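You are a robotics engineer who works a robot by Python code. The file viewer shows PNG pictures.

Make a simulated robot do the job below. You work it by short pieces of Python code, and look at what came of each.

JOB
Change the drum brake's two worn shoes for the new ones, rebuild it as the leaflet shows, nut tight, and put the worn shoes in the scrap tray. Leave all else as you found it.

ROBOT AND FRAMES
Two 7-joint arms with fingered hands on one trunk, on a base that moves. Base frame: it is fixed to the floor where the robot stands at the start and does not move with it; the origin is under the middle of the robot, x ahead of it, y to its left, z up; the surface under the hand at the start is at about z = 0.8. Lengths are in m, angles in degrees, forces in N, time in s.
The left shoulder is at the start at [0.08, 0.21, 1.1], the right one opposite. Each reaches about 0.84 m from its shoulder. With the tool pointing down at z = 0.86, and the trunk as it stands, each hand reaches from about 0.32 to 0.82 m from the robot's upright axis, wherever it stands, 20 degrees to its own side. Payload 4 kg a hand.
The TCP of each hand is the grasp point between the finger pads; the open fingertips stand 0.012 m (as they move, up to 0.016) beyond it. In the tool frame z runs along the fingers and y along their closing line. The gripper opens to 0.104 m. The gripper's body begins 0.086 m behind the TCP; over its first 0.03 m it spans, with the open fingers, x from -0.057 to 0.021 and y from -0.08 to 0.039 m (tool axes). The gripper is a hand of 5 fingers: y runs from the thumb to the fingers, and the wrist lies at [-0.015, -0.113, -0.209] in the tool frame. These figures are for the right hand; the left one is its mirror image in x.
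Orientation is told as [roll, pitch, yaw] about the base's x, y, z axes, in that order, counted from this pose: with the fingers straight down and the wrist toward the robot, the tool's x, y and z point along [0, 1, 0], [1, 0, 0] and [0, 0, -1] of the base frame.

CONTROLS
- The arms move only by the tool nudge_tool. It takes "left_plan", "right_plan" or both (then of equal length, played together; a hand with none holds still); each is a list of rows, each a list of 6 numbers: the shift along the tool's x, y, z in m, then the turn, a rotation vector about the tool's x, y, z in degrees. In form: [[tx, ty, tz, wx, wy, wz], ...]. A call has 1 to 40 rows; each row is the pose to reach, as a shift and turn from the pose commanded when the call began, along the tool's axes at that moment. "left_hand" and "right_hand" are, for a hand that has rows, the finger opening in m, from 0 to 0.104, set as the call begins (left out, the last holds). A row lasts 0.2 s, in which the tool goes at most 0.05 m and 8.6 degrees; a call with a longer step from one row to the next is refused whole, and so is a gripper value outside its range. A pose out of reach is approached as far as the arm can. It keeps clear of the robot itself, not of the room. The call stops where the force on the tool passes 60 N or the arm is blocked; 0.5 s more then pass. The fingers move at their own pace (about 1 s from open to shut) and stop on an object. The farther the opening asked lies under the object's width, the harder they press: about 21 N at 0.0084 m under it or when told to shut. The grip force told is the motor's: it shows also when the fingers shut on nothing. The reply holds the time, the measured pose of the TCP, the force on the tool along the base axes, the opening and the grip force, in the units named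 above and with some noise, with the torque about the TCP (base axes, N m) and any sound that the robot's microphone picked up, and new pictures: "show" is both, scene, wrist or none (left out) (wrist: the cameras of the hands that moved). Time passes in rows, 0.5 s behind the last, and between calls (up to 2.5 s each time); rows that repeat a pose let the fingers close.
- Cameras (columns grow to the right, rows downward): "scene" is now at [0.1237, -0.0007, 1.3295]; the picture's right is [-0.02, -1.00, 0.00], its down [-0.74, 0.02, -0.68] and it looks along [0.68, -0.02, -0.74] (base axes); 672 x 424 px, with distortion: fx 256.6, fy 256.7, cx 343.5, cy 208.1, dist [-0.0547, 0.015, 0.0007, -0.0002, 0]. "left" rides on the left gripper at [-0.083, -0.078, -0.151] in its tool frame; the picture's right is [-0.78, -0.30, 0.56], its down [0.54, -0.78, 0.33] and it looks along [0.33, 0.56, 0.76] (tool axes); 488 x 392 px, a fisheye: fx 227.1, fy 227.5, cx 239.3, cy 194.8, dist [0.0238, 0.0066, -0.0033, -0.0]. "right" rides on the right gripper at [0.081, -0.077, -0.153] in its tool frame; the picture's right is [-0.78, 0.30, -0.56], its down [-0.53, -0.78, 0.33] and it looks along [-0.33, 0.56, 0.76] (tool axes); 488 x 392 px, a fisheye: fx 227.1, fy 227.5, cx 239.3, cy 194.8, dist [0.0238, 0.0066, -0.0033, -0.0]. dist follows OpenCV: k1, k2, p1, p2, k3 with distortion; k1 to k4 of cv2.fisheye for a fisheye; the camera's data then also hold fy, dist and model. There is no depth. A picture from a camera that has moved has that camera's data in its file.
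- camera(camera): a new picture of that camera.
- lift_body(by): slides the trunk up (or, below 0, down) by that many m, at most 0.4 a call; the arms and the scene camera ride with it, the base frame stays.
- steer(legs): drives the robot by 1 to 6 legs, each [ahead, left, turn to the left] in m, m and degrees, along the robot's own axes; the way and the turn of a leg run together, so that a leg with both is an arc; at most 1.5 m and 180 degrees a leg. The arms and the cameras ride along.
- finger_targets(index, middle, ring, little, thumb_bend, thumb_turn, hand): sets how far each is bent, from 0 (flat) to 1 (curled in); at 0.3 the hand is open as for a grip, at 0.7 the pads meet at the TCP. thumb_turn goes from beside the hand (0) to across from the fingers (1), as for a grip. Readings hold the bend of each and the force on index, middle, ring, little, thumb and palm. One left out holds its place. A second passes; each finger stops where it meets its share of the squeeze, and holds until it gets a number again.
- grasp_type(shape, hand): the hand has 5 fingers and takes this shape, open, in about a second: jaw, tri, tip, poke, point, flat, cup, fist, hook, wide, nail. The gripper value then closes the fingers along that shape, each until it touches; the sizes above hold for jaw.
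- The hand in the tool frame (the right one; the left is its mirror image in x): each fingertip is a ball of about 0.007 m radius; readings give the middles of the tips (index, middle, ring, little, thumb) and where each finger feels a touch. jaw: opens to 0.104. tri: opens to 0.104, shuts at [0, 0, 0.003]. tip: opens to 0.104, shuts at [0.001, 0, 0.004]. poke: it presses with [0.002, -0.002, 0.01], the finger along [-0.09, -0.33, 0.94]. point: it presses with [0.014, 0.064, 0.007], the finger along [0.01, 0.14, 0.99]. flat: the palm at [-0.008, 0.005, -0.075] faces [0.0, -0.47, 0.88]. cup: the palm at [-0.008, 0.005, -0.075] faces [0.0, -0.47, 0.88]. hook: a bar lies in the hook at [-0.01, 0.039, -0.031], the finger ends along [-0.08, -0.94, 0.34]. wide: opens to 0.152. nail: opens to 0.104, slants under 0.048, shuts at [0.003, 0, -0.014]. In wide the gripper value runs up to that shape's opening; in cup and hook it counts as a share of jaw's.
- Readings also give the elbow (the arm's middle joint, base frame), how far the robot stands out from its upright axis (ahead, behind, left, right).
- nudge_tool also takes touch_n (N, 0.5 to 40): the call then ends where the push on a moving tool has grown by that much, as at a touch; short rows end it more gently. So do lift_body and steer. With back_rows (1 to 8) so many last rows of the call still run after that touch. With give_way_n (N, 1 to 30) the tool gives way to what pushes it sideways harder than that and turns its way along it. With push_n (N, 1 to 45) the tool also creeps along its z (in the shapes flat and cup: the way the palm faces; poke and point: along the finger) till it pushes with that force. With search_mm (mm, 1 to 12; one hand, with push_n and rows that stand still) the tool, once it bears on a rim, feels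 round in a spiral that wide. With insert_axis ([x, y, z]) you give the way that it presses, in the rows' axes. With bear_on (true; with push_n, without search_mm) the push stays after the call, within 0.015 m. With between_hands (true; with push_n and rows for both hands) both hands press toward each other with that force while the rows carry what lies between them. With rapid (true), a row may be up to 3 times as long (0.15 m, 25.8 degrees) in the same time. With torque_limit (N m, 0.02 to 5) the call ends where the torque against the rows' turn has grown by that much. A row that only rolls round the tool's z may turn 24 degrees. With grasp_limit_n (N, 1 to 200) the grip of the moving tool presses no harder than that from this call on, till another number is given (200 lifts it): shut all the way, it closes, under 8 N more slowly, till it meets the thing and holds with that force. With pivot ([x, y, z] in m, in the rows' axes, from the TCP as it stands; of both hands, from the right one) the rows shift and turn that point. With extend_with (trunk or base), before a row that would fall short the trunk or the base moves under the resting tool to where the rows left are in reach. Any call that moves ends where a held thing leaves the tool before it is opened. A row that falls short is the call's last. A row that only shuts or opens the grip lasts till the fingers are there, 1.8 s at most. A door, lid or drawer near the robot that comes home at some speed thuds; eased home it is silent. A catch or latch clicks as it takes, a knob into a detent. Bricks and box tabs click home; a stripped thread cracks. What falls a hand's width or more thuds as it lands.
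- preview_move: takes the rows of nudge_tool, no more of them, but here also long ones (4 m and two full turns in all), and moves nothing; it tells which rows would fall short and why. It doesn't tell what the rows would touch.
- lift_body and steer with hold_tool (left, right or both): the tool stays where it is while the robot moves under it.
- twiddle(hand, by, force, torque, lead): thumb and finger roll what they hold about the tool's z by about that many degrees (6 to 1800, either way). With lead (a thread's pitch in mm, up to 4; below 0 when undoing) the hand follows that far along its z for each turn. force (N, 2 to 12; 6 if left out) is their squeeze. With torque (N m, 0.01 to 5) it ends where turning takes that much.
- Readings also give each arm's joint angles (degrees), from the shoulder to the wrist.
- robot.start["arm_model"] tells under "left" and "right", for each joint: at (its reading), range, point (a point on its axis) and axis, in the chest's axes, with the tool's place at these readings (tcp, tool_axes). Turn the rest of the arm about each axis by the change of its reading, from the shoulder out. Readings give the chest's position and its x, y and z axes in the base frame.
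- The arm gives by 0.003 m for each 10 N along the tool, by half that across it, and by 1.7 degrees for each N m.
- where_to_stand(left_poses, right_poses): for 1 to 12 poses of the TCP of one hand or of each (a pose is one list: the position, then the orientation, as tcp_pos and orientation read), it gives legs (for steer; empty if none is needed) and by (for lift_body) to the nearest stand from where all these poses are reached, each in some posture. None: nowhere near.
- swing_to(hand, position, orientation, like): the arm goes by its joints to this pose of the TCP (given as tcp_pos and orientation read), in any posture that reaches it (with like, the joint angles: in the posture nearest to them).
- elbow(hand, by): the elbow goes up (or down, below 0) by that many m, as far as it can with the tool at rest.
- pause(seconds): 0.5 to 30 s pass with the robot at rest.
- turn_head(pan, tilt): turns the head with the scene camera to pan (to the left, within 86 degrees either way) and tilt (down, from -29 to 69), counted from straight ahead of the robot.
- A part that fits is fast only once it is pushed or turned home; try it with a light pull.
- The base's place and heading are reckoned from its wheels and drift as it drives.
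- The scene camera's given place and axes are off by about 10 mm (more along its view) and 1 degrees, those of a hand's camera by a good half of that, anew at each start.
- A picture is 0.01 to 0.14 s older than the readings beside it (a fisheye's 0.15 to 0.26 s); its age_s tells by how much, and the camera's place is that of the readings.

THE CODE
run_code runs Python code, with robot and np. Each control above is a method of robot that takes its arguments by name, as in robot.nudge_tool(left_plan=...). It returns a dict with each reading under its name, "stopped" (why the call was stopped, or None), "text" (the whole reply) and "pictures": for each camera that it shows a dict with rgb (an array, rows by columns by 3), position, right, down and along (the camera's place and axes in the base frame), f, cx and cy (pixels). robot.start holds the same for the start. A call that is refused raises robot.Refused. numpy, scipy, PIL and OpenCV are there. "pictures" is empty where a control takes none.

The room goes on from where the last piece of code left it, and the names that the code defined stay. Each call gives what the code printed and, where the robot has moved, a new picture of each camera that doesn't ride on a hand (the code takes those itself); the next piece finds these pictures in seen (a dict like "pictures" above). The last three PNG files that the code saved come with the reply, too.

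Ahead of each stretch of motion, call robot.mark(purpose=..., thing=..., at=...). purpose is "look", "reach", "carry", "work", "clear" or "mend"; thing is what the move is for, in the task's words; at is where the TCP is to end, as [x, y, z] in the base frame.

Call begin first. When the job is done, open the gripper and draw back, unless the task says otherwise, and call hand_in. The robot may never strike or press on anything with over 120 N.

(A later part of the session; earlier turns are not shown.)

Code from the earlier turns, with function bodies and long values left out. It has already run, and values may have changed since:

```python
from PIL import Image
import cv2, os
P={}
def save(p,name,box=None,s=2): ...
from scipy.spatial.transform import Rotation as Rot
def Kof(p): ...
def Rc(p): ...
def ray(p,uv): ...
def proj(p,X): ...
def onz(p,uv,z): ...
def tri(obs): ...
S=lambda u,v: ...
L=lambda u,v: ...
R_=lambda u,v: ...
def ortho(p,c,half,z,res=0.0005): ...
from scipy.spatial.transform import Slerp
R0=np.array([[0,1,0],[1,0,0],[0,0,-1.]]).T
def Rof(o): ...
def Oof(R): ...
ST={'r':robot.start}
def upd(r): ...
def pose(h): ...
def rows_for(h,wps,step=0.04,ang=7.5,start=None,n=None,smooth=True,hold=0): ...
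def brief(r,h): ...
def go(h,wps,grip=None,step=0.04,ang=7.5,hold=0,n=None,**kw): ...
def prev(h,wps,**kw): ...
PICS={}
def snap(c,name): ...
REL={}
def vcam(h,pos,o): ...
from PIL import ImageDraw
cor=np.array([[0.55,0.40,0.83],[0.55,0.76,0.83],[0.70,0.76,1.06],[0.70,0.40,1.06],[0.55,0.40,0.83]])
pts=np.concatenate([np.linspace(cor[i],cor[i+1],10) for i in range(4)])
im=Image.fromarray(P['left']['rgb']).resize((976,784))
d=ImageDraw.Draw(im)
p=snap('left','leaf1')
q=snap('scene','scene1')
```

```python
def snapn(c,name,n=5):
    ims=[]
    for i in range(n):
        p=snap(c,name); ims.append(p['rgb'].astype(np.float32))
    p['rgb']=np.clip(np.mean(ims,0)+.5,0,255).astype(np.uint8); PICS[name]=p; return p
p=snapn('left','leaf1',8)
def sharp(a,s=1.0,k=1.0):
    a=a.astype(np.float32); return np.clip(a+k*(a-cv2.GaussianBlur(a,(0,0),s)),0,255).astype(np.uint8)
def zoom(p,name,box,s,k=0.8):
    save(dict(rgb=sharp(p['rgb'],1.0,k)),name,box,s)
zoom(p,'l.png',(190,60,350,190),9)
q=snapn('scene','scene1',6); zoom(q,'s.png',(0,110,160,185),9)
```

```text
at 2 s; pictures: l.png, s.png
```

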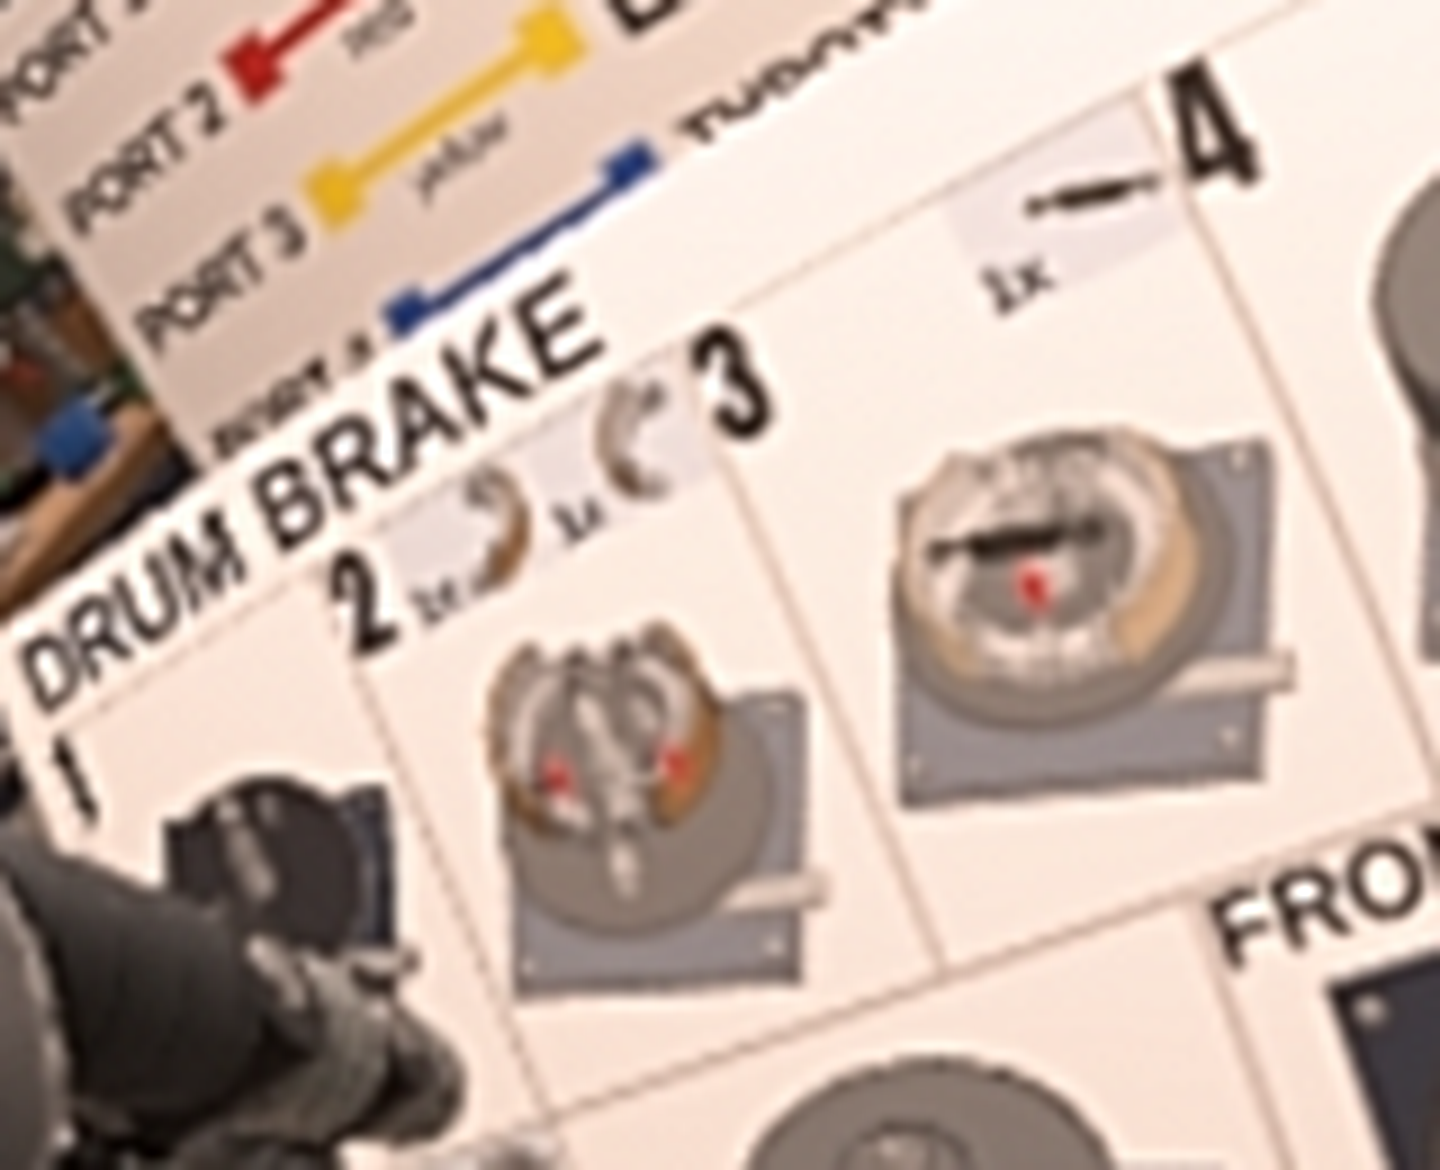

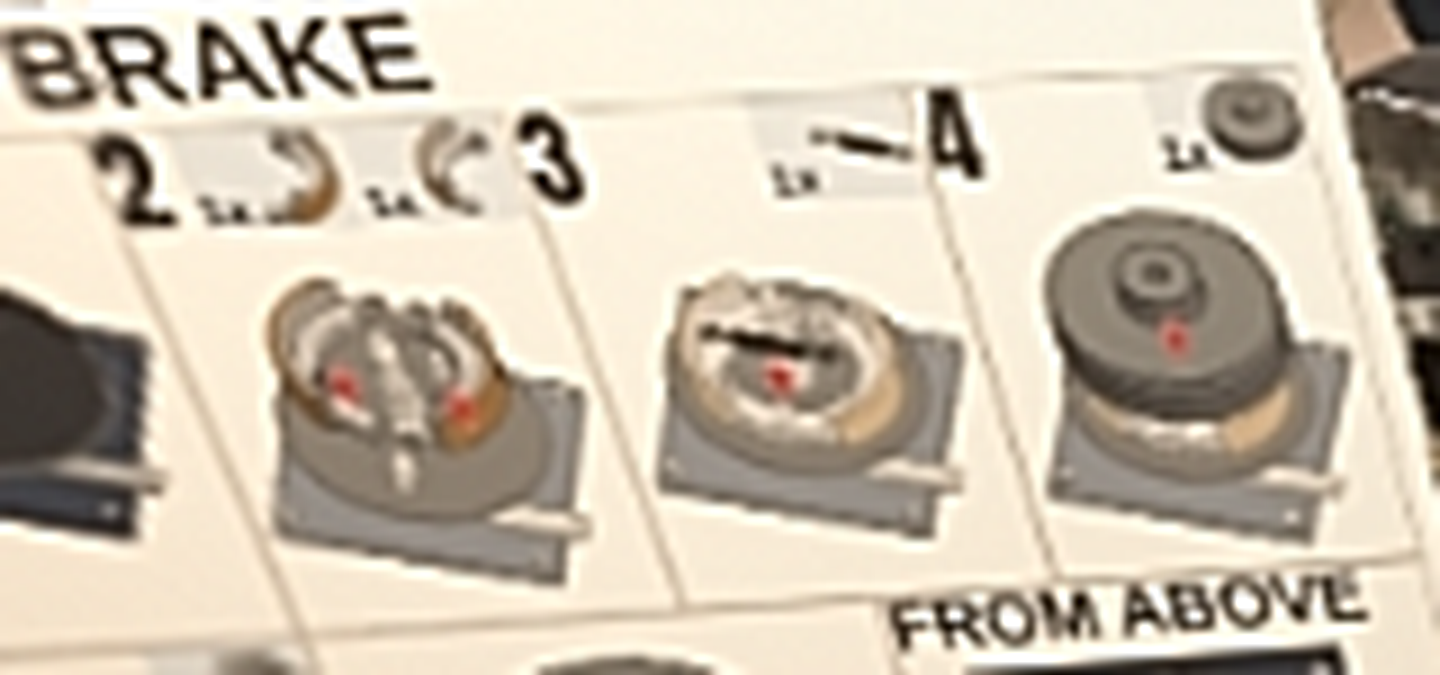

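```python
from scipy.optimize import least_squares
snapn('right','right0',6)
CAL={c:np.zeros(6) for c in ['scene','left','right']}
def cal(p,C=None):
    C=(C or CAL)[p['cam']]; q=dict(p); R=Rc(p)
    q['position']=np.array(p['position'])+R@C[3:]; M=R@Rot.from_rotvec(C[:3]).as_matrix()
    q['right'],q['down'],q['along']=M[:,0],M[:,1],M[:,2]; return q
sift=cv2.SIFT_create(contrastThreshold=0.015)
def handmask(c):
    m=np.zeros((392,488),np.uint8); cv2.circle(m,(240,195),268,255,-1)
    pl=np.array([(0,225),(50,228),(160,140),(195,142),(248,172),(245,200),(200,225),(260,275),(295,300),(292,328),(240,322),(170,295),(135,350),(135,392),(0,392)])
    if c=='right': pl=np.c_[487-pl[:,0],pl[:,1]-4]
    cv2.fillPoly(m,[pl.astype(np.int32)],0); return m
def feats(p,views=None):
    # SIFT on the native picture and on a top-down warp
    g=cv2.cvtColor(p['rgb'],cv2.COLOR_RGB2GRAY)
    m=handmask(p['cam']) if p['cam']!='scene' else np.full(g.shape,255,np.uint8)
    k,d=sift.detectAndCompute(cv2.resize(g,None,fx=2,fy=2,interpolation=cv2.INTER_CUBIC),cv2.resize(m,None,fx=2,fy=2,interpolation=cv2.INTER_NEAREST))
    uv=np.array([x.pt for x in k])/2-0.25-0.125
    d=np.sqrt(d/d.sum(1,keepdims=True))
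    return uv,d
FE={}
def match(a,b,tol=0.05,ratio=0.8):
    for n in (a,b):
        if n not in FE: FE[n]=feats(PICS[n])
    pa,pb=cal(PICS[a]),cal(PICS[b]); ua,da=FE[a]; ub,db=FE[b]
    ra,rb=ray(pa,ua),ray(pb,ub); t=pb['position']-pa['position']; t/=np.linalg.norm(t)
    n=np.cross(t,ra); n/=np.linalg.norm(n,axis=1)[:,None]
    E=np.abs(n@rb.T); D=np.sqrt(np.maximum(2-2*da@db.T,0)); 
    bad=(E>tol)|((ra@t)[:,None]<(rb@t)[None,:]-0.02)
    D[bad]=9; out=[]
    for i in range(len(ua)):
        j=np.argsort(D[i])[:2]
        if D[i,j[0]]<0.45 and D[i,j[0]]<ratio*D[i,j[1]] and np.argmin(D[:,j[0]])==i: out.append((*ua[i],*ub[j[0]]))
    return np.unique(np.array(out).reshape(-1,4),axis=0)
M={}
for a,b in [('left0','right0'),('left0','leaf1'),('scene1','left0'),('scene1','right0'),('scene1','leaf1'),('leaf1','right0')]:
    M[a,b]=match(a,b); print(a,b,len(M[a,b]))
def epi(pa,pb,ca,cb):
    ra=ca@Rc(pa).T; rb=cb@Rc(pb).T; t=pb['position']-pa['position']; t=t/np.linalg.norm(t)
    e=np.einsum('ij,ij->i',np.cross(t,ra),rb)
    s=np.sqrt((np.cross(t,ra)**2).sum(1)+(np.cross(t,rb)**2).sum(1)); return e/s*230
def solve(M,verbose=True):
    cams=['scene','left','right']
    pre={k:(ray(PICS[k[0]],m[:,:2]).reshape(-1,3)@Rc(PICS[k[0]]),ray(PICS[k[1]],m[:,2:]).reshape(-1,3)@Rc(PICS[k[1]])) for k,m in M.items() if len(m)>1}
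    sig=np.r_[[0.0175]*3,0.008,0.008,0.012,[0.01]*3,0.004,0.004,0.006,[0.01]*3,0.004,0.004,0.006]
    def f(x):
        C={c:x[6*i:6*i+6] for i,c in enumerate(cams)}
        return np.concatenate([epi(cal(PICS[k[0]],C),cal(PICS[k[1]],C),*v) for k,v in pre.items()]+[0.4*x/sig])
    x=np.concatenate([CAL[c] for c in cams])
    for fs in (4,1.5,0.6): s=least_squares(f,x,loss='cauchy',f_scale=fs,x_scale=sig); x=s.x
    for i,c in enumerate(cams): CAL[c]=x[6*i:6*i+6]; print(c,np.degrees(CAL[c][:3]),CAL[c][3:]*1000)
    e=f(x)[:-18]; print('inl',(abs(e)<1).sum(),len(e),np.median(abs(e)))
solve(M)
def T(obs): return tri([(cal(p),uv) for p,uv in obs])
for n,o in dict(nut=[S(1160,399),L(944,236),R_(146,433)],ring=[S(961,256),L(580,273),R_(201,152)],
  eye=[S(986,383),L(694,340),R_(121,274)],screwNL=[S(1074,566),L(937,441),R_(56,504)],screwNR=[S(1262,564),L(1080,341),R_(181,595)],
  yellow=[S(901,404),L(645,400),R_(61,258)],green=[S(1194,334),L(815,200),R_(287,322)],lever=[S(1297,531),L(1084,294),R_(220,584)]).items():
    print(n,*T(o))
```

```text
left0 right0 106
left0 leaf1 338
scene1 left0 218
scene1 right0 181
scene1 leaf1 245
leaf1 right0 32
scene [-0.5054  0.8004  0.2419] [17.0071  7.6511 -9.9331]
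left [-0.2451 -0.4264 -0.2166] [-6.4829 -1.1022  1.4293]
right [-0.0284  0.7609  0.6271] [ -1.1565   9.2516 -11.2942]
inl 857 1120 0.19513274033799322
nut [0.5916 0.0952 0.9095] [array([-0.1,  0.2]), array([ 0. , -0.3]), array([ 0.1, -0.1])]
ring [0.8838 0.3125 0.822 ] [array([0.1, 0.5]), array([ 0.1, -0.2]), array([-0. , -0.6])]
eye [0.7174 0.2542 0.8186] [array([0.2, 0.3]), array([-0.1, -0.2]), array([-0.2, -0.2])]
screwNL [0.5323 0.1557 0.8219] [array([0.4, 0.1]), array([0.1, 0.1]), array([-0.3, -0.4])]
screwNR [0.5314 0.0358 0.8212] [array([0.1, 0. ]), array([0.1, 0.1]), array([-0.1, -0.2])]
yellow [0.6939 0.3129 0.8205] [array([0.1, 0.1]), array([-0.1, -0.2]), array([-0.1, -0. ])]
green [0.7716 0.0987 0.8194] [array([0.4, 0.3]), array([-0.8, -0.6]), array([-0.5,  0.3])]
lever [0.5518 0.0134 0.83  ] [array([ 0.1, -0.2]), array([-0.1,  0.2]), array([-0. ,  0.2])]
at 2 s; pictures: none, as the robot has not moved
```

```python
def omap(p,c,half,z,res,name=None,grid=0.05,marks=(),k=0.6):
    q=cal(p); q['rgb']=sharp(p['rgb'],1.0,k) if k else p['rgb']
    a=ortho(q,c,half,z,res); im=Image.fromarray(a); d=ImageDraw.Draw(im); n=im.width
    f=lambda x,y:((c[1]+half-y)/res,(c[0]+half-x)/res)
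    if grid:
        for x in np.arange(np.ceil((c[0]-half)/grid)*grid,c[0]+half,grid):
            v=f(x,0)[1]; d.line([(0,v),(12,v)],fill='yellow'); d.text((14,v-5),'%.3f'%x,fill='yellow')
            for y in np.arange(np.ceil((c[1]-half)/grid)*grid,c[1]+half,grid):
                u=f(x,y)[0]; d.line([(u-2,v),(u+2,v)],fill='cyan'); d.line([(u,v-2),(u,v+2)],fill='cyan')
        for y in np.arange(np.ceil((c[1]-half)/grid)*grid,c[1]+half,grid):
            u=f(0,y)[0]; d.line([(u,0),(u,12)],fill='yellow'); d.text((u-12,14),'%.3f'%y,fill='yellow')
    for m in marks:
        u,v=f(m[0],m[1]); rr=(m[2] if len(m)>2 else 0.001)/res; d.ellipse([u-rr,v-rr,u+rr,v+rr],outline='red')
    if name: im.save(name)
    return im
omap(PICS['right0'],(0.72,0.08),0.36,0.818,0.0006,'o.png')
sc=cal(PICS['scene1'])
print('leg',onz(sc,(385,331),0),'base front',onz(sc,(335,386),0.25),'stool',onz(sc,(490,275),0.48),onz(sc,(411,343),0))
print('leaflet',T([(PICS['scene1'],(877/5,716/5+80)),(PICS['leaf1'],(1323/3,651/3))]),T([(PICS['scene1'],(722/5,116/5+80)),(PICS['leaf1'],(1110/3,61/3))]))
for nm,lp,rp in [('a',[[0.90,0.22,0.82,0,0,0],[0.59,0.2,0.90,0,0,0]],[[0.59,0.1,0.9,0,0,0],[0.87,-0.05,0.87,0,0,0],[0.55,-0.16,0.82,0,0,0],[0.74,0.21,0.82,0,0,0]])]:
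    print(robot.where_to_stand(left_poses=lp,right_poses=rp)['text'])
```

```text
leg [ 0.4933 -0.2476  0.    ] base front [ 0.2412 -0.0011  0.25  ] stool [ 0.5333 -0.5833  0.48  ] [ 0.4329 -0.3656  0.    ]
leaflet (array([0.5395, 0.4049, 0.814 ]), [array([ 0. , -0.2]), array([0. , 0.4])]) (array([0.6853, 0.4168, 1.0692]), [array([0.2, 0.3]), array([-0.4, -0.3])])
legs: [[0.3, 0.15, 0.0]]
by: 0.1
at 2 s; pictures: scene, o.png
```

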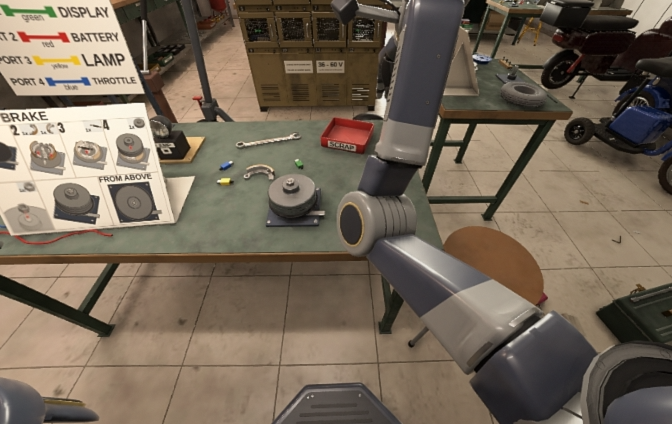

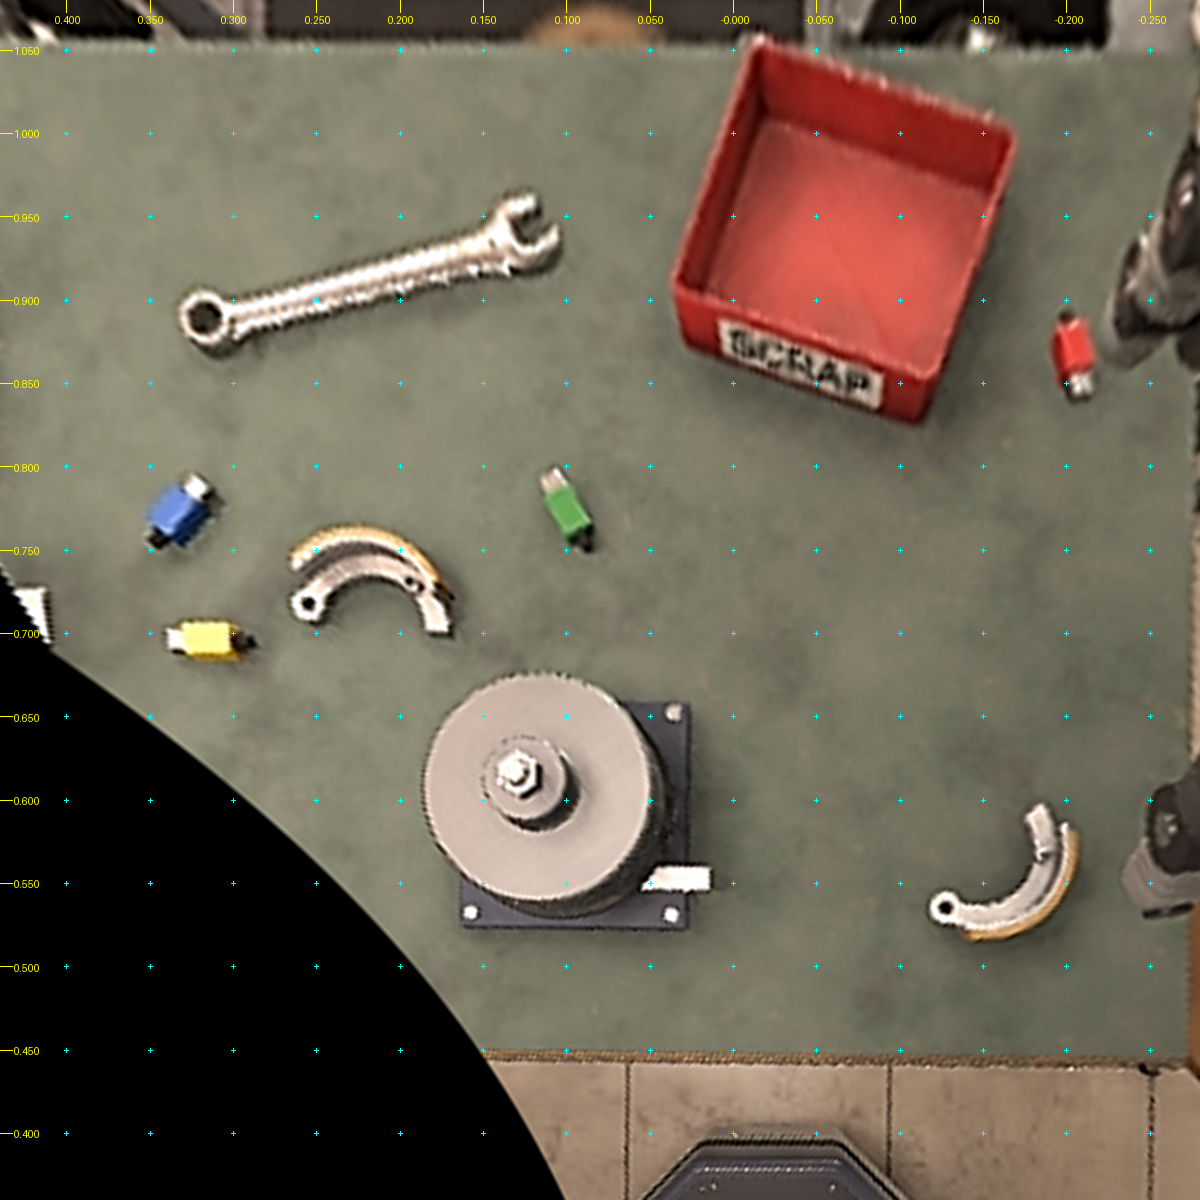

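```python
AM=robot.start['arm_model']
def fk(h,q,full=False):
    m=AM[h]; R=np.eye(3); t=np.zeros(3); pts=[];axs=[]
    for i in range(7):
        a=np.array(m['axis'][i]); p=np.array(m['point'][i]); pts.append(R@p+t); axs.append(R@a)
        Ri=Rot.from_rotvec(a/np.linalg.norm(a)*np.radians(q[i]-m['at'][i])).as_matrix()
        t=t+R@(p-Ri@p); R=R@Ri
    pos=R@np.array(m['tcp'])+t; Rt=R@np.array(m['tool_axes']).T
    return (pos,Rt,np.array(pts),np.array(axs)) if full else (pos,Rt)
def ik(h,pos,R,chest,yaw=0,q0=None,margin=4):
    Rb=Rot.from_euler('z',yaw,degrees=True).as_matrix(); pos=Rb.T@(np.array(pos)-chest); R=Rb.T@(R if np.ndim(R)==2 else Rof(R))
    lo,hi=np.array(AM[h]['range']).T; lo=lo+margin; hi=hi-margin
    q=np.clip(np.array(q0 if q0 is not None else AM[h]['at'],float),lo,hi)
    for it in range(120):
        p,Rt,pts,axs=fk(h,q,True); e=np.r_[pos-p,0.2*Rot.from_matrix(R@Rt.T).as_rotvec()]
        if np.linalg.norm(e)<2e-4: break
        J=np.r_[np.cross(axs,p-pts).T,0.2*axs.T]
        for k in range(2):
            dq=J.T@np.linalg.solve(J@J.T+1e-4*np.eye(6),e)
            blk=((q<=lo)&(dq<0))|((q>=hi)&(dq>0)); J[:,blk]=0
        dq=np.degrees(dq); dq*=min(1,12/max(abs(dq).max(),1e-9)); q=np.clip(q+dq,lo,hi)
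    return q,np.linalg.norm(e),Rb@pts[3]+chest
print(fk('left',ST['r']['left_joint angles'])[0]+ST['r']['chest position'],ST['r']['left_tcp_pos'])
tests=[('right','span',(0.915,0.19,0.818),(0,0,14)),('right','spanP',(0.915,0.19,0.818),(0,-15,14)),('right','tray',(0.91,-0.06,0.86),(0,0,20)),('right','nut',(0.592,0.096,0.9),(0,0,30)),('right','sp0',(0.592,-0.03,0.9),(0,0,0)),('right','sp60',(0.69,0.03,0.9),(0,0,60)),
('right','A',(0.75,0.215,0.83),(0,0,0)),('right','Ain',(0.592,0.046,0.85),(0,0,-90)),('right','B',(0.535,-0.18,0.83),(0,0,48)),('right','Bin',(0.592,0.146,0.85),(0,0,-90)),('right','B2',(0.535,-0.18,0.83),(0,0,228)),('right','Bin2',(0.592,0.146,0.85),(0,0,90)),
('left','A',(0.75,0.215,0.83),(0,0,0)),('left','Ain',(0.592,0.046,0.85),(0,0,-90)),('left','B',(0.535,-0.18,0.83),(0,0,48)),('left','B2',(0.535,-0.18,0.83),(0,0,-132)),('left','Bin',(0.592,0.146,0.85),(0,0,-90)),('left','nut',(0.592,0.096,0.9),(0,0,-30)),('left','spring',(0.565,0.096,0.85),(0,0,0)),('left','tray',(0.91,-0.06,0.86),(0,0,-50))]
for ch in [(0.16,0.05,1.15),(0.2,0.07,1.2)]:
    print(ch)
    for h,n,p_,o in tests:
        q=None
        for y in np.linspace(0,o[2],4): q,e,el=ik(h,p_,(o[0],o[1],y),np.array(ch),q0=q)
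        print('  ',h,n,'err %.3f'%e,np.round(q),np.round(el,2))
```

```text
[0.3983 0.5588 1.0261] [0.4014, 0.5605, 1.0218]
(0.16, 0.05, 1.15)
   right span err 0.049 [-30.  74.  26.   6. -37. -36.  20.] [ 0.48 -0.01  1.05]
   right spanP err 0.021 [-30.  71.  19.   6. -44. -25.  32.] [ 0.47 -0.01  1.04]
   right tray err 0.000 [-11.  72.  31.  23. -15. -58. -25.] [ 0.51 -0.1   1.04]
   right nut err 0.000 [-59.  33.  30. 107. -14. -97.  -9.] [ 0.3  -0.03  0.89]
   right sp0 err 0.000 [ -61.   28.   42.  119.  -28. -100.    2.] [ 0.29 -0.04  0.88]
   right sp60 err 0.000 [ -29.   45.   27.   84.   11. -103.  -49.] [ 0.41 -0.06  0.93]
   right A err 0.000 [-48.  59.  18.  40. -38. -68.  40.] [0.4  0.03 0.98]
   right Ain err 0.000 [ -72.   58.   58.   68.  -85. -111.   97.] [0.3  0.08 0.98]
   right B err 0.000 [-87. -31.  97. 116.  59. -87. -37.] [ 0.21 -0.31  0.89]
   right Bin err 0.000 [ -69.   70.   62.   41.  -89. -111.  117.] [0.32 0.11 1.04]
   right B2 err 0.133 [-103.  -62.   82.  118.   62. -110. -168.] [ 0.28 -0.42  1.01]
   right Bin2 err 0.000 [ -43.   39.   23.   82.   20. -102.  -60.] [ 0.36 -0.04  0.9 ]
   left A err 0.000 [ 31.  43. -55.  85.  19. -76.  28.] [0.4  0.37 0.92]
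   left Ain err 0.000 [ 29.  54. -72.  90.  76. -76. -39.] [0.44 0.39 0.97]
   left B err 0.000 [ -54.   70.  -57.   32.   22. -110.  123.] [0.41 0.04 1.04]
   left B2 err 0.000 [-22.  70. -71.  44.  99. -76. -74.] [0.5  0.17 1.04]
   left Bin err 0.000 [ 45.  50. -69.  94.  79. -86. -52.] [0.38 0.43 0.95]
   left nut err 0.000 [ 33.  45. -68. 116.  33. -91.  26.] [0.4  0.39 0.93]
   left spring err 0.000 [  27.   31.  -76.  118.    2. -102.   54.] [0.36 0.34 0.89]
   left tray err 0.042 [-19.  78. -22.   6.  43. -44. -37.] [0.51 0.17 1.07]
(0.2, 0.07, 1.2)
   right span err 0.025 [-30.  70.  24.   6. -37. -36.  21.] [0.51 0.   1.08]
   right spanP err 0.000 [-32.  65.  20.   9. -46. -25.  34.] [0.5  0.   1.06]
   right tray err 0.000 [-14.  58.  31.  41.  -9. -62. -30.] [ 0.51 -0.07  1.03]
   right nut err 0.000 [-67.  18.  35. 114. -10. -91.  -3.] [ 0.3  -0.07  0.91]
   right sp0 err 0.000 [-73.   8.  50. 125. -19. -94.  14.] [ 0.27 -0.11  0.9 ]
   right sp60 err 0.000 [ -31.   33.   29.   92.   15. -100.  -51.] [ 0.4  -0.05  0.94]
   right A err 0.000 [-52.  47.  20.  52. -37. -68.  40.] [0.4  0.03 0.98]
   right Ain err 0.000 [ -79.   47.   60.   76.  -77. -111.  100.] [0.3  0.07 0.99]
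   right B err 0.000 [-71. -51.  69. 116.  69. -62. -40.] [ 0.18 -0.36  1.02]
   right Bin err 0.000 [ -77.   59.   59.   53.  -80. -111.  117.] [0.32 0.11 1.04]
   right B2 err 0.091 [-103.  -54.   66.  121.   46. -111. -168.] [ 0.32 -0.39  1.03]
   right Bin2 err 0.000 [-48.  27.  27.  89.  22. -98. -62.] [ 0.35 -0.05  0.92]
   left A err 0.000 [ 34.  33. -60.  90.  11. -73.  30.] [0.39 0.38 0.94]
   left Ain err 0.000 [ 32.  52. -86.  94.  73. -65. -35.] [0.47 0.42 1.02]
   left B err 0.000 [ -63.   68.  -55.   21.   21. -104.  127.] [0.41 0.04 1.08]
   left B2 err 0.000 [-26.  66. -77.  44. 100. -67. -73.] [0.53 0.18 1.07]
   left Bin err 0.000 [ 52.  47. -85.  99.  76. -75. -50.] [0.4  0.46 1.  ]
   left nut err 0.000 [ 39.  36. -83. 120.  21. -86.  30.] [0.4  0.4  0.96]
   left spring err 0.000 [ 37.  15. -89. 117. -15. -95.  51.] [0.33 0.34 0.91]
   left tray err 0.027 [-22.  74. -25.   6.  45. -42. -35.] [0.54 0.18 1.1 ]
at 2 s; pictures: none, as the robot has not moved
```

```python
prev('left',[((0.36,0.23,0.97),(0,0,-55))])
robot.mark(purpose='reach',thing='drum brake',at=[0.58,0.29,1.04])
r=go('left',[((0.36,0.23,0.97),(0,0,-55))])
snapn('left','left2',3)
r=upd(robot.lift_body(by=0.07)); brief(r,'left')
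r=upd(robot.steer(legs=[[0.22,0.06,0]])); print(r['text'])
for c in ['scene','left','right']: snapn(c,c+'3',4)
save(PICS['left3'],'l.png',None,2); save(PICS['right3'],'r.png',None,2)
```

```text
every row is in reach
left fingertips at the last pose, as now bent (base frame): [[0.389, 0.178, 0.965], [0.403, 0.187, 0.964], [0.417, 0.196, 0.968], [0.428, 0.207, 0.987], [0.326, 0.277, 0.966]]
left t 5.4 stop: None | p [0.3608, 0.2245, 0.968] o [0.3, 0.1, -54.6] F [0.0, -0.6, 0.0] M [0.0, -0.03, -0.03] gap 0.1038 gf 0.0 ff [0.0, 0.0, 0.0, 0.0, 0.0, 0.0]
    left joints allow a turn about the tool's z of: [110.0, -90.0]
left t 6.8 stop: None | p [0.3613, 0.2249, 1.0381] o [0.1, 0.1, -55.0] F [-0.6, -0.4, 0.6] M [-0.04, 0.03, -0.01] gap 0.1038 gf 0.0 ff [0.0, 0.1, 0.0, 0.0, 0.0, 0.0]
time_s: 9.1
left_tcp_pos: [0.5755, 0.2819, 1.0391]
left_orientation: [0.1, 0.2, -55.0]
left_force: [-0.3, -0.3, 0.1]
left_moment: [0.0, 0.0, 0.0]
left_finger_gap: 0.1038
left_grasp_force: 0.1
left_shape: jaw
left_bend: [0.3, 0.3, 0.3, 0.3, 0.3, 0.97]
left_finger forces: [0.1, 0.1, 0.1, 0.0, 0.0, 0.1]
left_fingertips: [[-0.0061, 0.0576, 0.003], [0.011, 0.0592, 0.0044], [0.0281, 0.061, 0.0003], [0.0438, 0.0579, -0.0195], [-0.0002, -0.0586, 0.0017]]
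left_joint angles: [72.9, 67.4, -52.4, 120.1, 96.1, -97.0, -12.7]
left_elbow: [0.3602, 0.5322, 1.0433]
right_tcp_pos: [0.7948, -0.0656, 1.1704]
right_orientation: [-0.2, 0.1, -0.1]
right_force: [-0.4, 0.2, 0.5]
right_moment: [0.03, 0.0, -0.03]
right_finger_gap: 0.1036
right_grasp_force: 0.0
right_shape: jaw
right_bend: [0.3, 0.3, 0.3, 0.3, 0.3, 0.97]
right_finger forces: [0.0, 0.0, 0.0, 0.0, 0.0, 0.0]
right_fingertips: [[0.0061, 0.0583, 0.0023], [-0.0112, 0.0595, 0.0042], [-0.0281, 0.0587, -0.0002], [-0.0426, 0.0576, -0.0192], [0.0001, -0.0587, 0.0018]]
right_joint angles: [-24.9, 82.2, 20.3, 77.4, -32.7, -115.5, -10.5]
right_elbow: [0.5565, -0.0233, 1.1119]
trunk travel left (down, up): [-0.546, 0.294]
robot x, y, heading: [0.2114, 0.0533, 0.1]
stands out: [0.657, 0.27, 0.552, 0.294]
chest position: [0.217, 0.0583, 1.1705]
chest axes: [[1.0, -0.001, -0.0035], [0.001, 1.0, -0.0014], [0.0035, 0.0014, 1.0]]
head pan, tilt: [-1.3, 47.2]
at 9 s; pictures: scene, l.png, r.png
```

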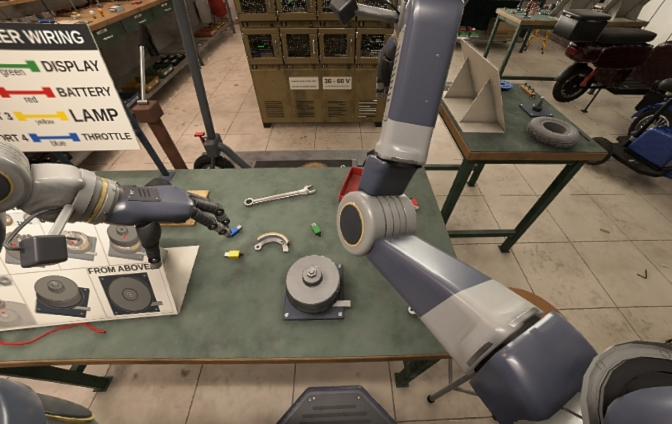

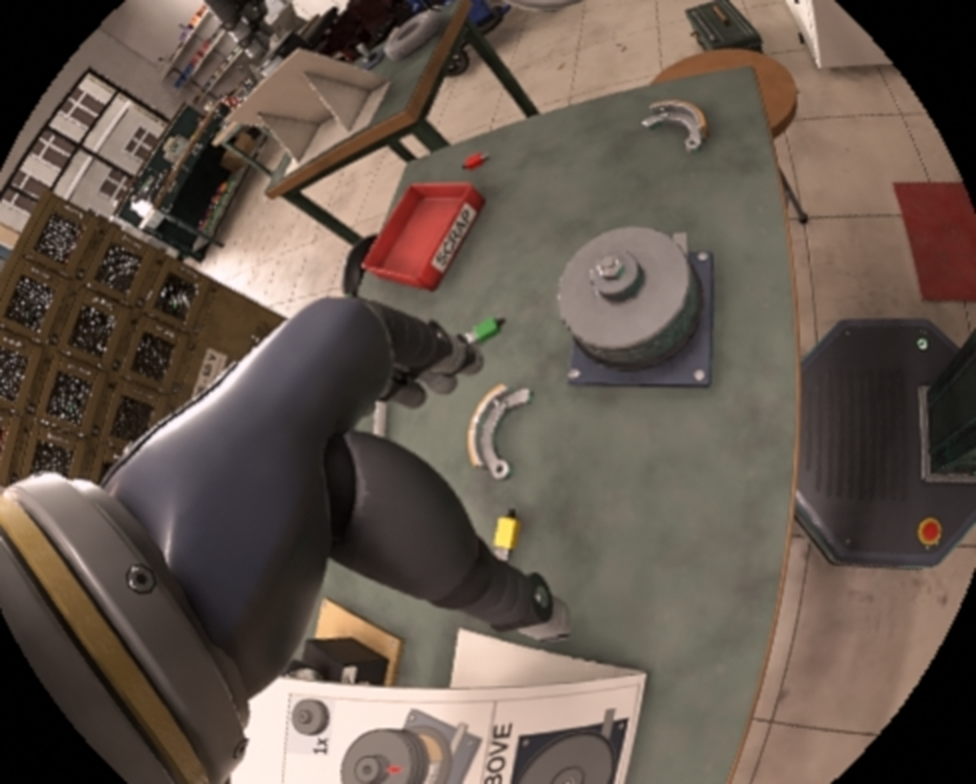

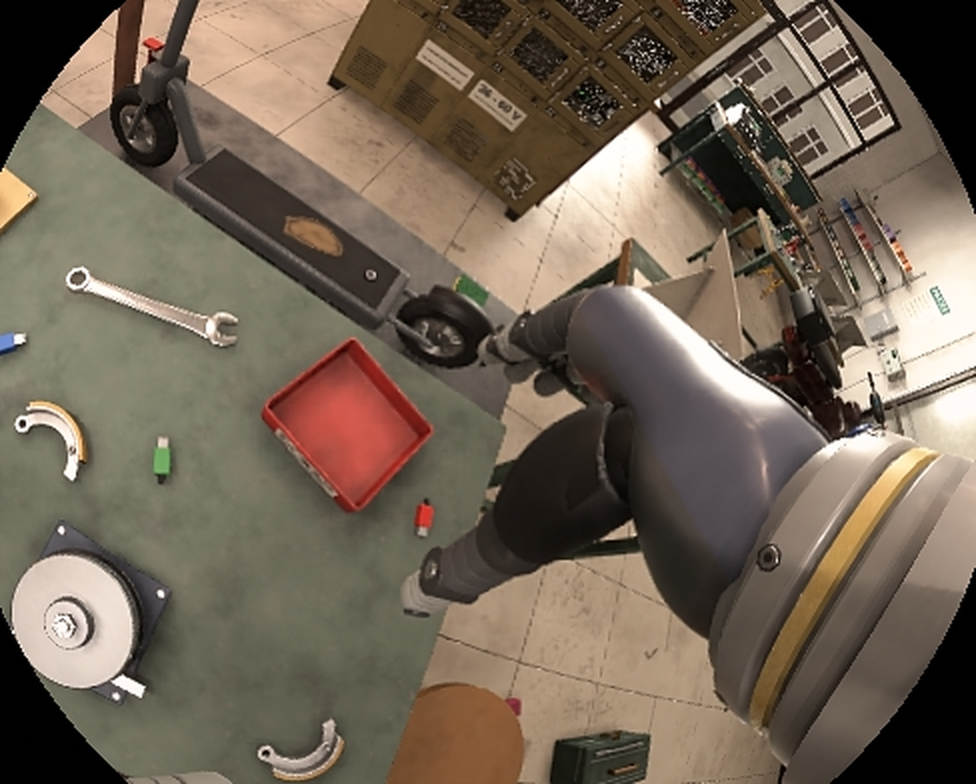

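```python
OLD={'scene0','left0','right0','leaf1','scene1','left2'}
DR={'d':np.zeros(3)}; PP={}
for n,p in PICS.items(): p['name']=n
_snap=snap
def snap(c,name):
    p=_snap(c,name); p['name']=name; FE.pop(name,None); PP.pop(name,None); return p
def cal(p,C=None,D=None,Q=None):
    C=(C or CAL)[p['cam']]; q=dict(p); R=Rc(p); D=DR['d'] if D is None else D; Q=PP if Q is None else Q
    pos=np.array(p['position'])+R@C[3:]; M=R@Rot.from_rotvec(C[:3]).as_matrix()
    n=p.get('name')
    if n in Q: pos=pos+Q[n][3:]; M=Rot.from_rotvec(Q[n][:3]).as_matrix()@M
    if n in OLD:
        Z=Rot.from_rotvec([0,0,D[2]]).as_matrix(); pos=Z@pos+[D[0],D[1],0]; M=Z@M
    q['position']=pos; q['right'],q['down'],q['along']=M[:,0],M[:,1],M[:,2]; return q
def solve(M,per=True):
    cams=['scene','left','right']
    pre={k:(ray(PICS[k[0]],m[:,:2]).reshape(-1,3)@Rc(PICS[k[0]]),ray(PICS[k[1]],m[:,2:]).reshape(-1,3)@Rc(PICS[k[1]])) for k,m in M.items() if len(m)>7}
    names=sorted({n for k in pre for n in k})
    sig=np.r_[[0.0175]*3,0.008,0.008,0.012,[0.01]*3,0.004,0.004,0.006,[0.01]*3,0.004,0.004,0.006,0.01,0.01,0.01]
    if per: sig=np.r_[sig,np.tile([0.0015]*3+[0.0005]*3,len(names))]
    def un(x): return {c:x[6*i:6*i+6] for i,c in enumerate(cams)},x[18:21],({n:x[21+6*i:27+6*i] for i,n in enumerate(names)} if per else {})
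    def f(x):
        C,D,Q=un(x); cp={}
        for n in names:
            q=cal(PICS[n],C,D,Q); cp[n]=(q['position'],np.stack([q['right'],q['down'],q['along']],1))
        out=[]
        for k,(ca,cb) in pre.items():
            ra=ca@cp[k[0]][1].T; rb=cb@cp[k[1]][1].T; t=cp[k[1]][0]-cp[k[0]][0]; t=t/np.linalg.norm(t)
            A=np.cross(t,ra);B=np.cross(t,rb); e=(A*rb).sum(1)/np.sqrt((A*A).sum(1)+(B*B).sum(1))*230
            out.append(np.sign(e)*FS[0]*np.sqrt(np.log1p((e/FS[0])**2)))
        return np.concatenate(out+[0.5*x/sig])
    x=np.concatenate([CAL[c] for c in cams]+[DR['d']]+([PP.get(n,np.zeros(6)) for n in names] if per else []))
    FS=[1]
    for fs in (2,0.6): FS[0]=fs; s=least_squares(f,x,x_scale=sig,max_nfev=12); x=s.x
    C,D,Q=un(x); CAL.update(C); DR['d']=D; PP.update(Q)
    sd=np.sqrt(np.diag(np.linalg.inv(s.jac.T@s.jac)))*0.5
    for i,c in enumerate(cams): print(c,np.degrees(CAL[c][:3]),CAL[c][3:]*1000,'sd mm',sd[6*i+3:6*i+6]*1000)
    print('drift',D)
    e=f(x)[:-len(x)]; print('inl',(abs(e)<0.7).sum(),len(e),np.median(abs(e)))
    if per: print('per-pic rms deg/mm',np.degrees(np.std([Q[n][:3] for n in names])),1000*np.std([Q[n][3:] for n in names]))
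import itertools,time
def addpairs(new,others,tol=0.04):
    for a in new:
        for b in others:
            if a==b or (a,b) in M or (b,a) in M: continue
            if np.linalg.norm(PICS[a]['position']-PICS[b]['position'])<0.03: continue
            M[a,b]=match(a,b,tol)
    print({k:len(v) for k,v in M.items() if k[0] in new})
al=['left0','right0','leaf1','scene1','left2','scene3','left3','right3']
t0=time.time(); addpairs(al,al); solve(M); print(time.time()-t0)
def T(obs): return tri([(cal(p),uv) for p,uv in obs])
for n,o in dict(nut=[S(1160,399),L(944,236),R_(146,433)],ring=[S(961,256),L(580,273),R_(201,152)],
  screwNL=[S(1074,566),L(937,441),R_(56,504)],screwNR=[S(1262,564),L(1080,341),R_(181,595)]).items(): print(n,*T(o))
omap(PICS['right3'],(0.72,0.08),0.36,0.818,0.0006,'o.png')
prev('right',[((0.90,0.17,0.93),(0,0,14)),((0.915,0.19,0.82),(0,0,14))])
```

```text
{('left0', 'right0'): 106, ('left0', 'leaf1'): 338, ('scene1', 'left0'): 218, ('scene1', 'right0'): 181, ('scene1', 'leaf1'): 245, ('leaf1', 'right0'): 32, ('left0', 'left2'): 126, ('left0', 'scene3'): 144, ('left0', 'left3'): 99, ('left0', 'right3'): 50, ('right0', 'left2'): 176, ('right0', 'scene3'): 224, ('right0', 'left3'): 167, ('right0', 'right3'): 657, ('leaf1', 'left2'): 67, ('leaf1', 'scene3'): 225, ('leaf1', 'left3'): 101, ('leaf1', 'right3'): 31, ('scene1', 'left2'): 132, ('scene1', 'scene3'): 1114, ('scene1', 'left3'): 138, ('scene1', 'right3'): 104, ('left2', 'scene3'): 94, ('left2', 'left3'): 369, ('left2', 'right3'): 127, ('scene3', 'left3'): 130, ('scene3', 'right3'): 180, ('left3', 'right3'): 111}
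scene [-0.8781  0.6609  0.1537] [17.1554  5.1943 -3.9248] sd mm [1.5972 1.9786 1.7723]
left [-0.4438 -0.2277  0.0073] [-8.4279 -0.1981  6.9313] sd mm [1.2501 1.2455 1.5257]
right [-0.1634  0.4664  0.4347] [-2.6417  5.7231 -4.4636] sd mm [2.1363 1.8305 1.754 ]
drift [ 0.0014 -0.0023 -0.0014]
inl 4443 5686 0.20602994514037892
per-pic rms deg/mm 0.04828230512786726 0.40153897607190414
32.03161358833313
nut [0.5951 0.0951 0.9046] [array([-0.8,  0.2]), array([ 0.2, -0.6]), array([0.8, 0.4])]
ring [0.8833 0.3111 0.8182] [array([-0.4,  0.2]), array([ 0.3, -0.3]), array([ 0.2, -0.2])]
screwNL [0.5354 0.1557 0.8172] [array([-0.4,  0.1]), array([ 0.3, -0.2]), array([ 0.3, -0. ])]
screwNR [0.5345 0.0358 0.8164] [array([-0.5,  0.1]), array([ 0.1, -0.3]), array([0.5, 0.3])]
right hand would fall short: row 12 (row 12: joint 4 at its end (1 is at the shoulder); short by 0.02 m and 0.0 degrees; the last pose is in reach with the trunk moved by -0.05 m; with extend_with the robot looks for a place from which the rows are in reach)
right fingertips at the last pose, as now bent (base frame): [[0.966, 0.209, 0.819], [0.971, 0.193, 0.817], [0.975, 0.176, 0.821], [0.977, 0.161, 0.84], [0.854, 0.175, 0.819]]
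at 9 s; pictures: scene, o.png
```

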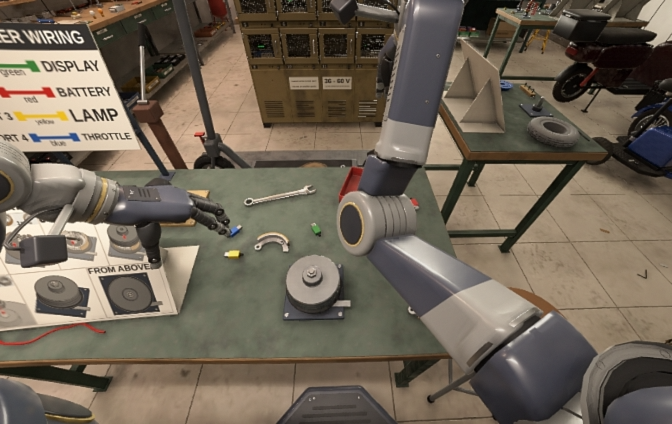

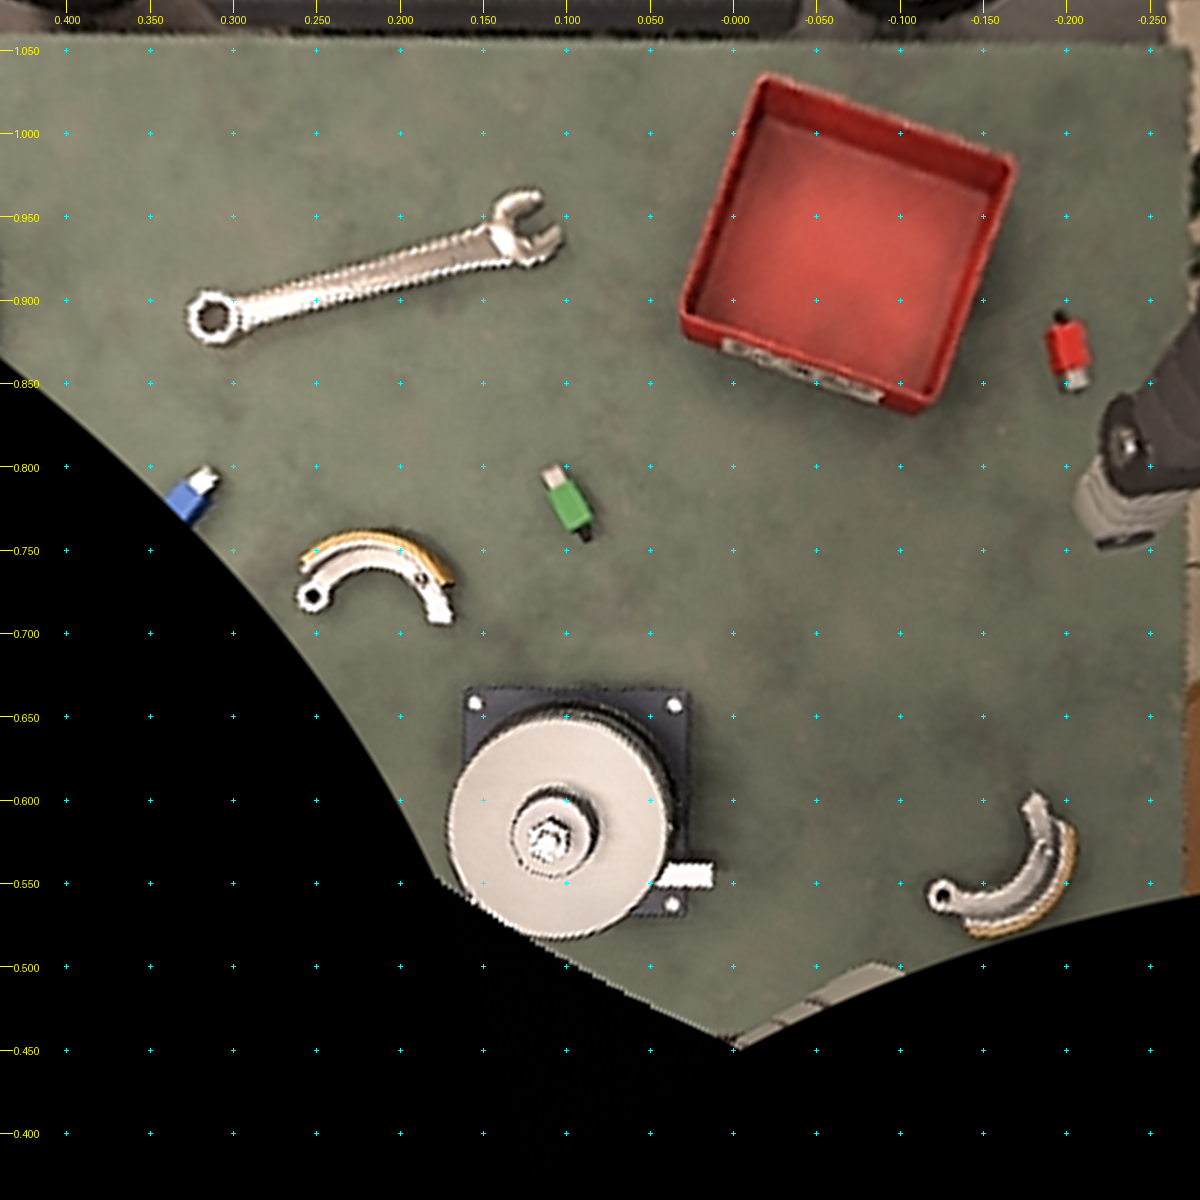

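```python
ch=np.array(ST['r']['chest position'])
for dz in (0,-0.05,-0.08,-0.11):
  for dx,dy in((0,0),(0.02,0.02)):
    for p_ in [(0.917,0.205,0.817),(0.921,0.19,0.817),(0.921,0.19,0.93)]:
        q,e,el=ik('right',p_,(0,0,15.5),ch+[dx,dy,dz],q0=[-30,70,24,30,-37,-36,21],margin=1); print(dz,dx,p_,'%.4f'%e,np.round(q),np.round(el,2))
```

```text
0 0 (0.917, 0.205, 0.817) 0.0178 [-32.  74.  23.   3. -37. -39.  23.] [0.53 0.   1.07]
0 0 (0.921, 0.19, 0.817) 0.0147 [-30.  74.  23.   3. -36. -39.  21.] [ 0.54 -0.    1.07]
0 0 (0.921, 0.19, 0.93) 0.0022 [-30.  85.  24.   3. -34. -52.  17.] [0.55 0.   1.13]
0 0.02 (0.917, 0.205, 0.817) 0.0000 [-32.  72.  24.   8. -35. -44.  19.] [0.55 0.02 1.06]
0 0.02 (0.921, 0.19, 0.817) 0.0001 [-32.  70.  25.  13. -33. -46.  15.] [0.54 0.02 1.05]
0 0.02 (0.921, 0.19, 0.93) 0.0000 [-35.  75.  26.  27. -31. -62.   9.] [0.54 0.04 1.07]
-0.05 0 (0.917, 0.205, 0.817) 0.0101 [-32.  79.  24.   3. -36. -45.  21.] [0.54 0.01 1.05]
-0.05 0 (0.921, 0.19, 0.817) 0.0071 [-30.  79.  24.   3. -35. -45.  19.] [0.54 0.   1.05]
-0.05 0 (0.921, 0.19, 0.93) 0.0018 [-30.  90.  24.   3. -34. -57.  16.] [0.55 0.01 1.1 ]
-0.05 0.02 (0.917, 0.205, 0.817) 0.0000 [-35.  72.  25.  19. -32. -53.  14.] [0.54 0.03 1.01]
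-0.05 0.02 (0.921, 0.19, 0.817) 0.0000 [-34.  71.  26.  22. -31. -54.  11.] [0.54 0.03 1.  ]
-0.05 0.02 (0.921, 0.19, 0.93) 0.0001 [-35.  79.  26.  27. -31. -67.   8.] [0.55 0.04 1.05]
-0.08 0 (0.917, 0.205, 0.817) 0.0071 [-32.  82.  24.   3. -36. -48.  20.] [0.54 0.01 1.03]
-0.08 0 (0.921, 0.19, 0.817) 0.0041 [-30.  82.  24.   3. -35. -49.  18.] [0.54 0.   1.03]
-0.08 0 (0.921, 0.19, 0.93) 0.0029 [-30.  93.  24.   3. -34. -59.  16.] [0.55 0.01 1.09]
-0.08 0.02 (0.917, 0.205, 0.817) 0.0000 [-35.  73.  26.  22. -32. -57.  12.] [0.54 0.04 0.99]
-0.08 0.02 (0.921, 0.19, 0.817) 0.0000 [-34.  72.  26.  25. -31. -58.  10.] [0.54 0.03 0.98]
-0.08 0.02 (0.921, 0.19, 0.93) 0.0000 [-35.  83.  25.  26. -31. -70.   8.] [0.55 0.04 1.04]
-0.11 0 (0.917, 0.205, 0.817) 0.0052 [-32.  85.  24.   3. -35. -51.  19.] [0.54 0.01 1.02]
-0.11 0 (0.921, 0.19, 0.817) 0.0023 [-30.  85.  24.   3. -34. -52.  17.] [0.55 0.   1.02]
-0.11 0 (0.921, 0.19, 0.93) 0.0050 [-30.  96.  24.   3. -34. -62.  15.] [0.55 0.01 1.07]
-0.11 0.02 (0.917, 0.205, 0.817) 0.0001 [-36.  76.  26.  24. -32. -61.  11.] [0.54 0.04 0.97]
-0.11 0.02 (0.921, 0.19, 0.817) 0.0000 [-35.  74.  26.  27. -31. -62.   9.] [0.54 0.04 0.96]
-0.11 0.02 (0.921, 0.19, 0.93) 0.0000 [-34.  87.  25.  24. -32. -72.   8.] [0.56 0.04 1.03]
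at 9 s; pictures: none, as the robot has not moved
```

```python
robot.mark(purpose='reach',thing='spanner',at=[0.917,0.205,0.817])
r=upd(robot.steer(legs=[[0.04,0.04,0]])); print(r['robot x, y, heading'],r['stopped'])
for c in ['scene','left','right']: snapn(c,c+'4',3)
pr=prev('right',[((0.917,0.205,0.90),(0,0,15.5)),((0.917,0.205,0.815),(0,0,15.5))])
if pr['text'].startswith('every'):
    r=go('right',[((0.917,0.205,0.90),(0,0,15.5))],grip=0.05)
    print(r['right_fingertips'],r['right_joint angles'],r['right_elbow'],r['chest position'])
    for c in ['scene','left','right']: snapn(c,c+'5',3)
    save(PICS['right5'],'r.png',None,2.5)
```

```text
[0.2487, 0.0961, -0.4] None
every row is in reach
right fingertips at the last pose, as now bent (base frame): [[0.97, 0.226, 0.812], [0.975, 0.21, 0.811], [0.98, 0.194, 0.815], [0.982, 0.179, 0.834], [0.858, 0.189, 0.813]]
right t 13.1 stop: None | p [0.9161, 0.2059, 0.9002] o [-0.1, 0.2, 15.5] F [0.0, -0.2, 0.8] M [-0.01, 0.01, -0.01] gap 0.0499 gf 0.1 ff [0.1, 0.1, 0.0, 0.0, 0.0, 0.1]
    right joints allow a turn about the tool's z of: [40.0, -50.0]
[[0.0064, 0.032, 0.0041], [-0.0116, 0.033, 0.0039], [-0.0278, 0.0332, 0.0004], [-0.0424, 0.0335, -0.0122], [-0.0009, -0.0334, 0.0028]] [-36.9, 65.6, 21.1, 38.5, -25.0, -65.3, 8.6] [0.536, 0.0492, 1.0315] [0.2553, 0.0983, 1.171]
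at 13 s; pictures: scene, r.png
```

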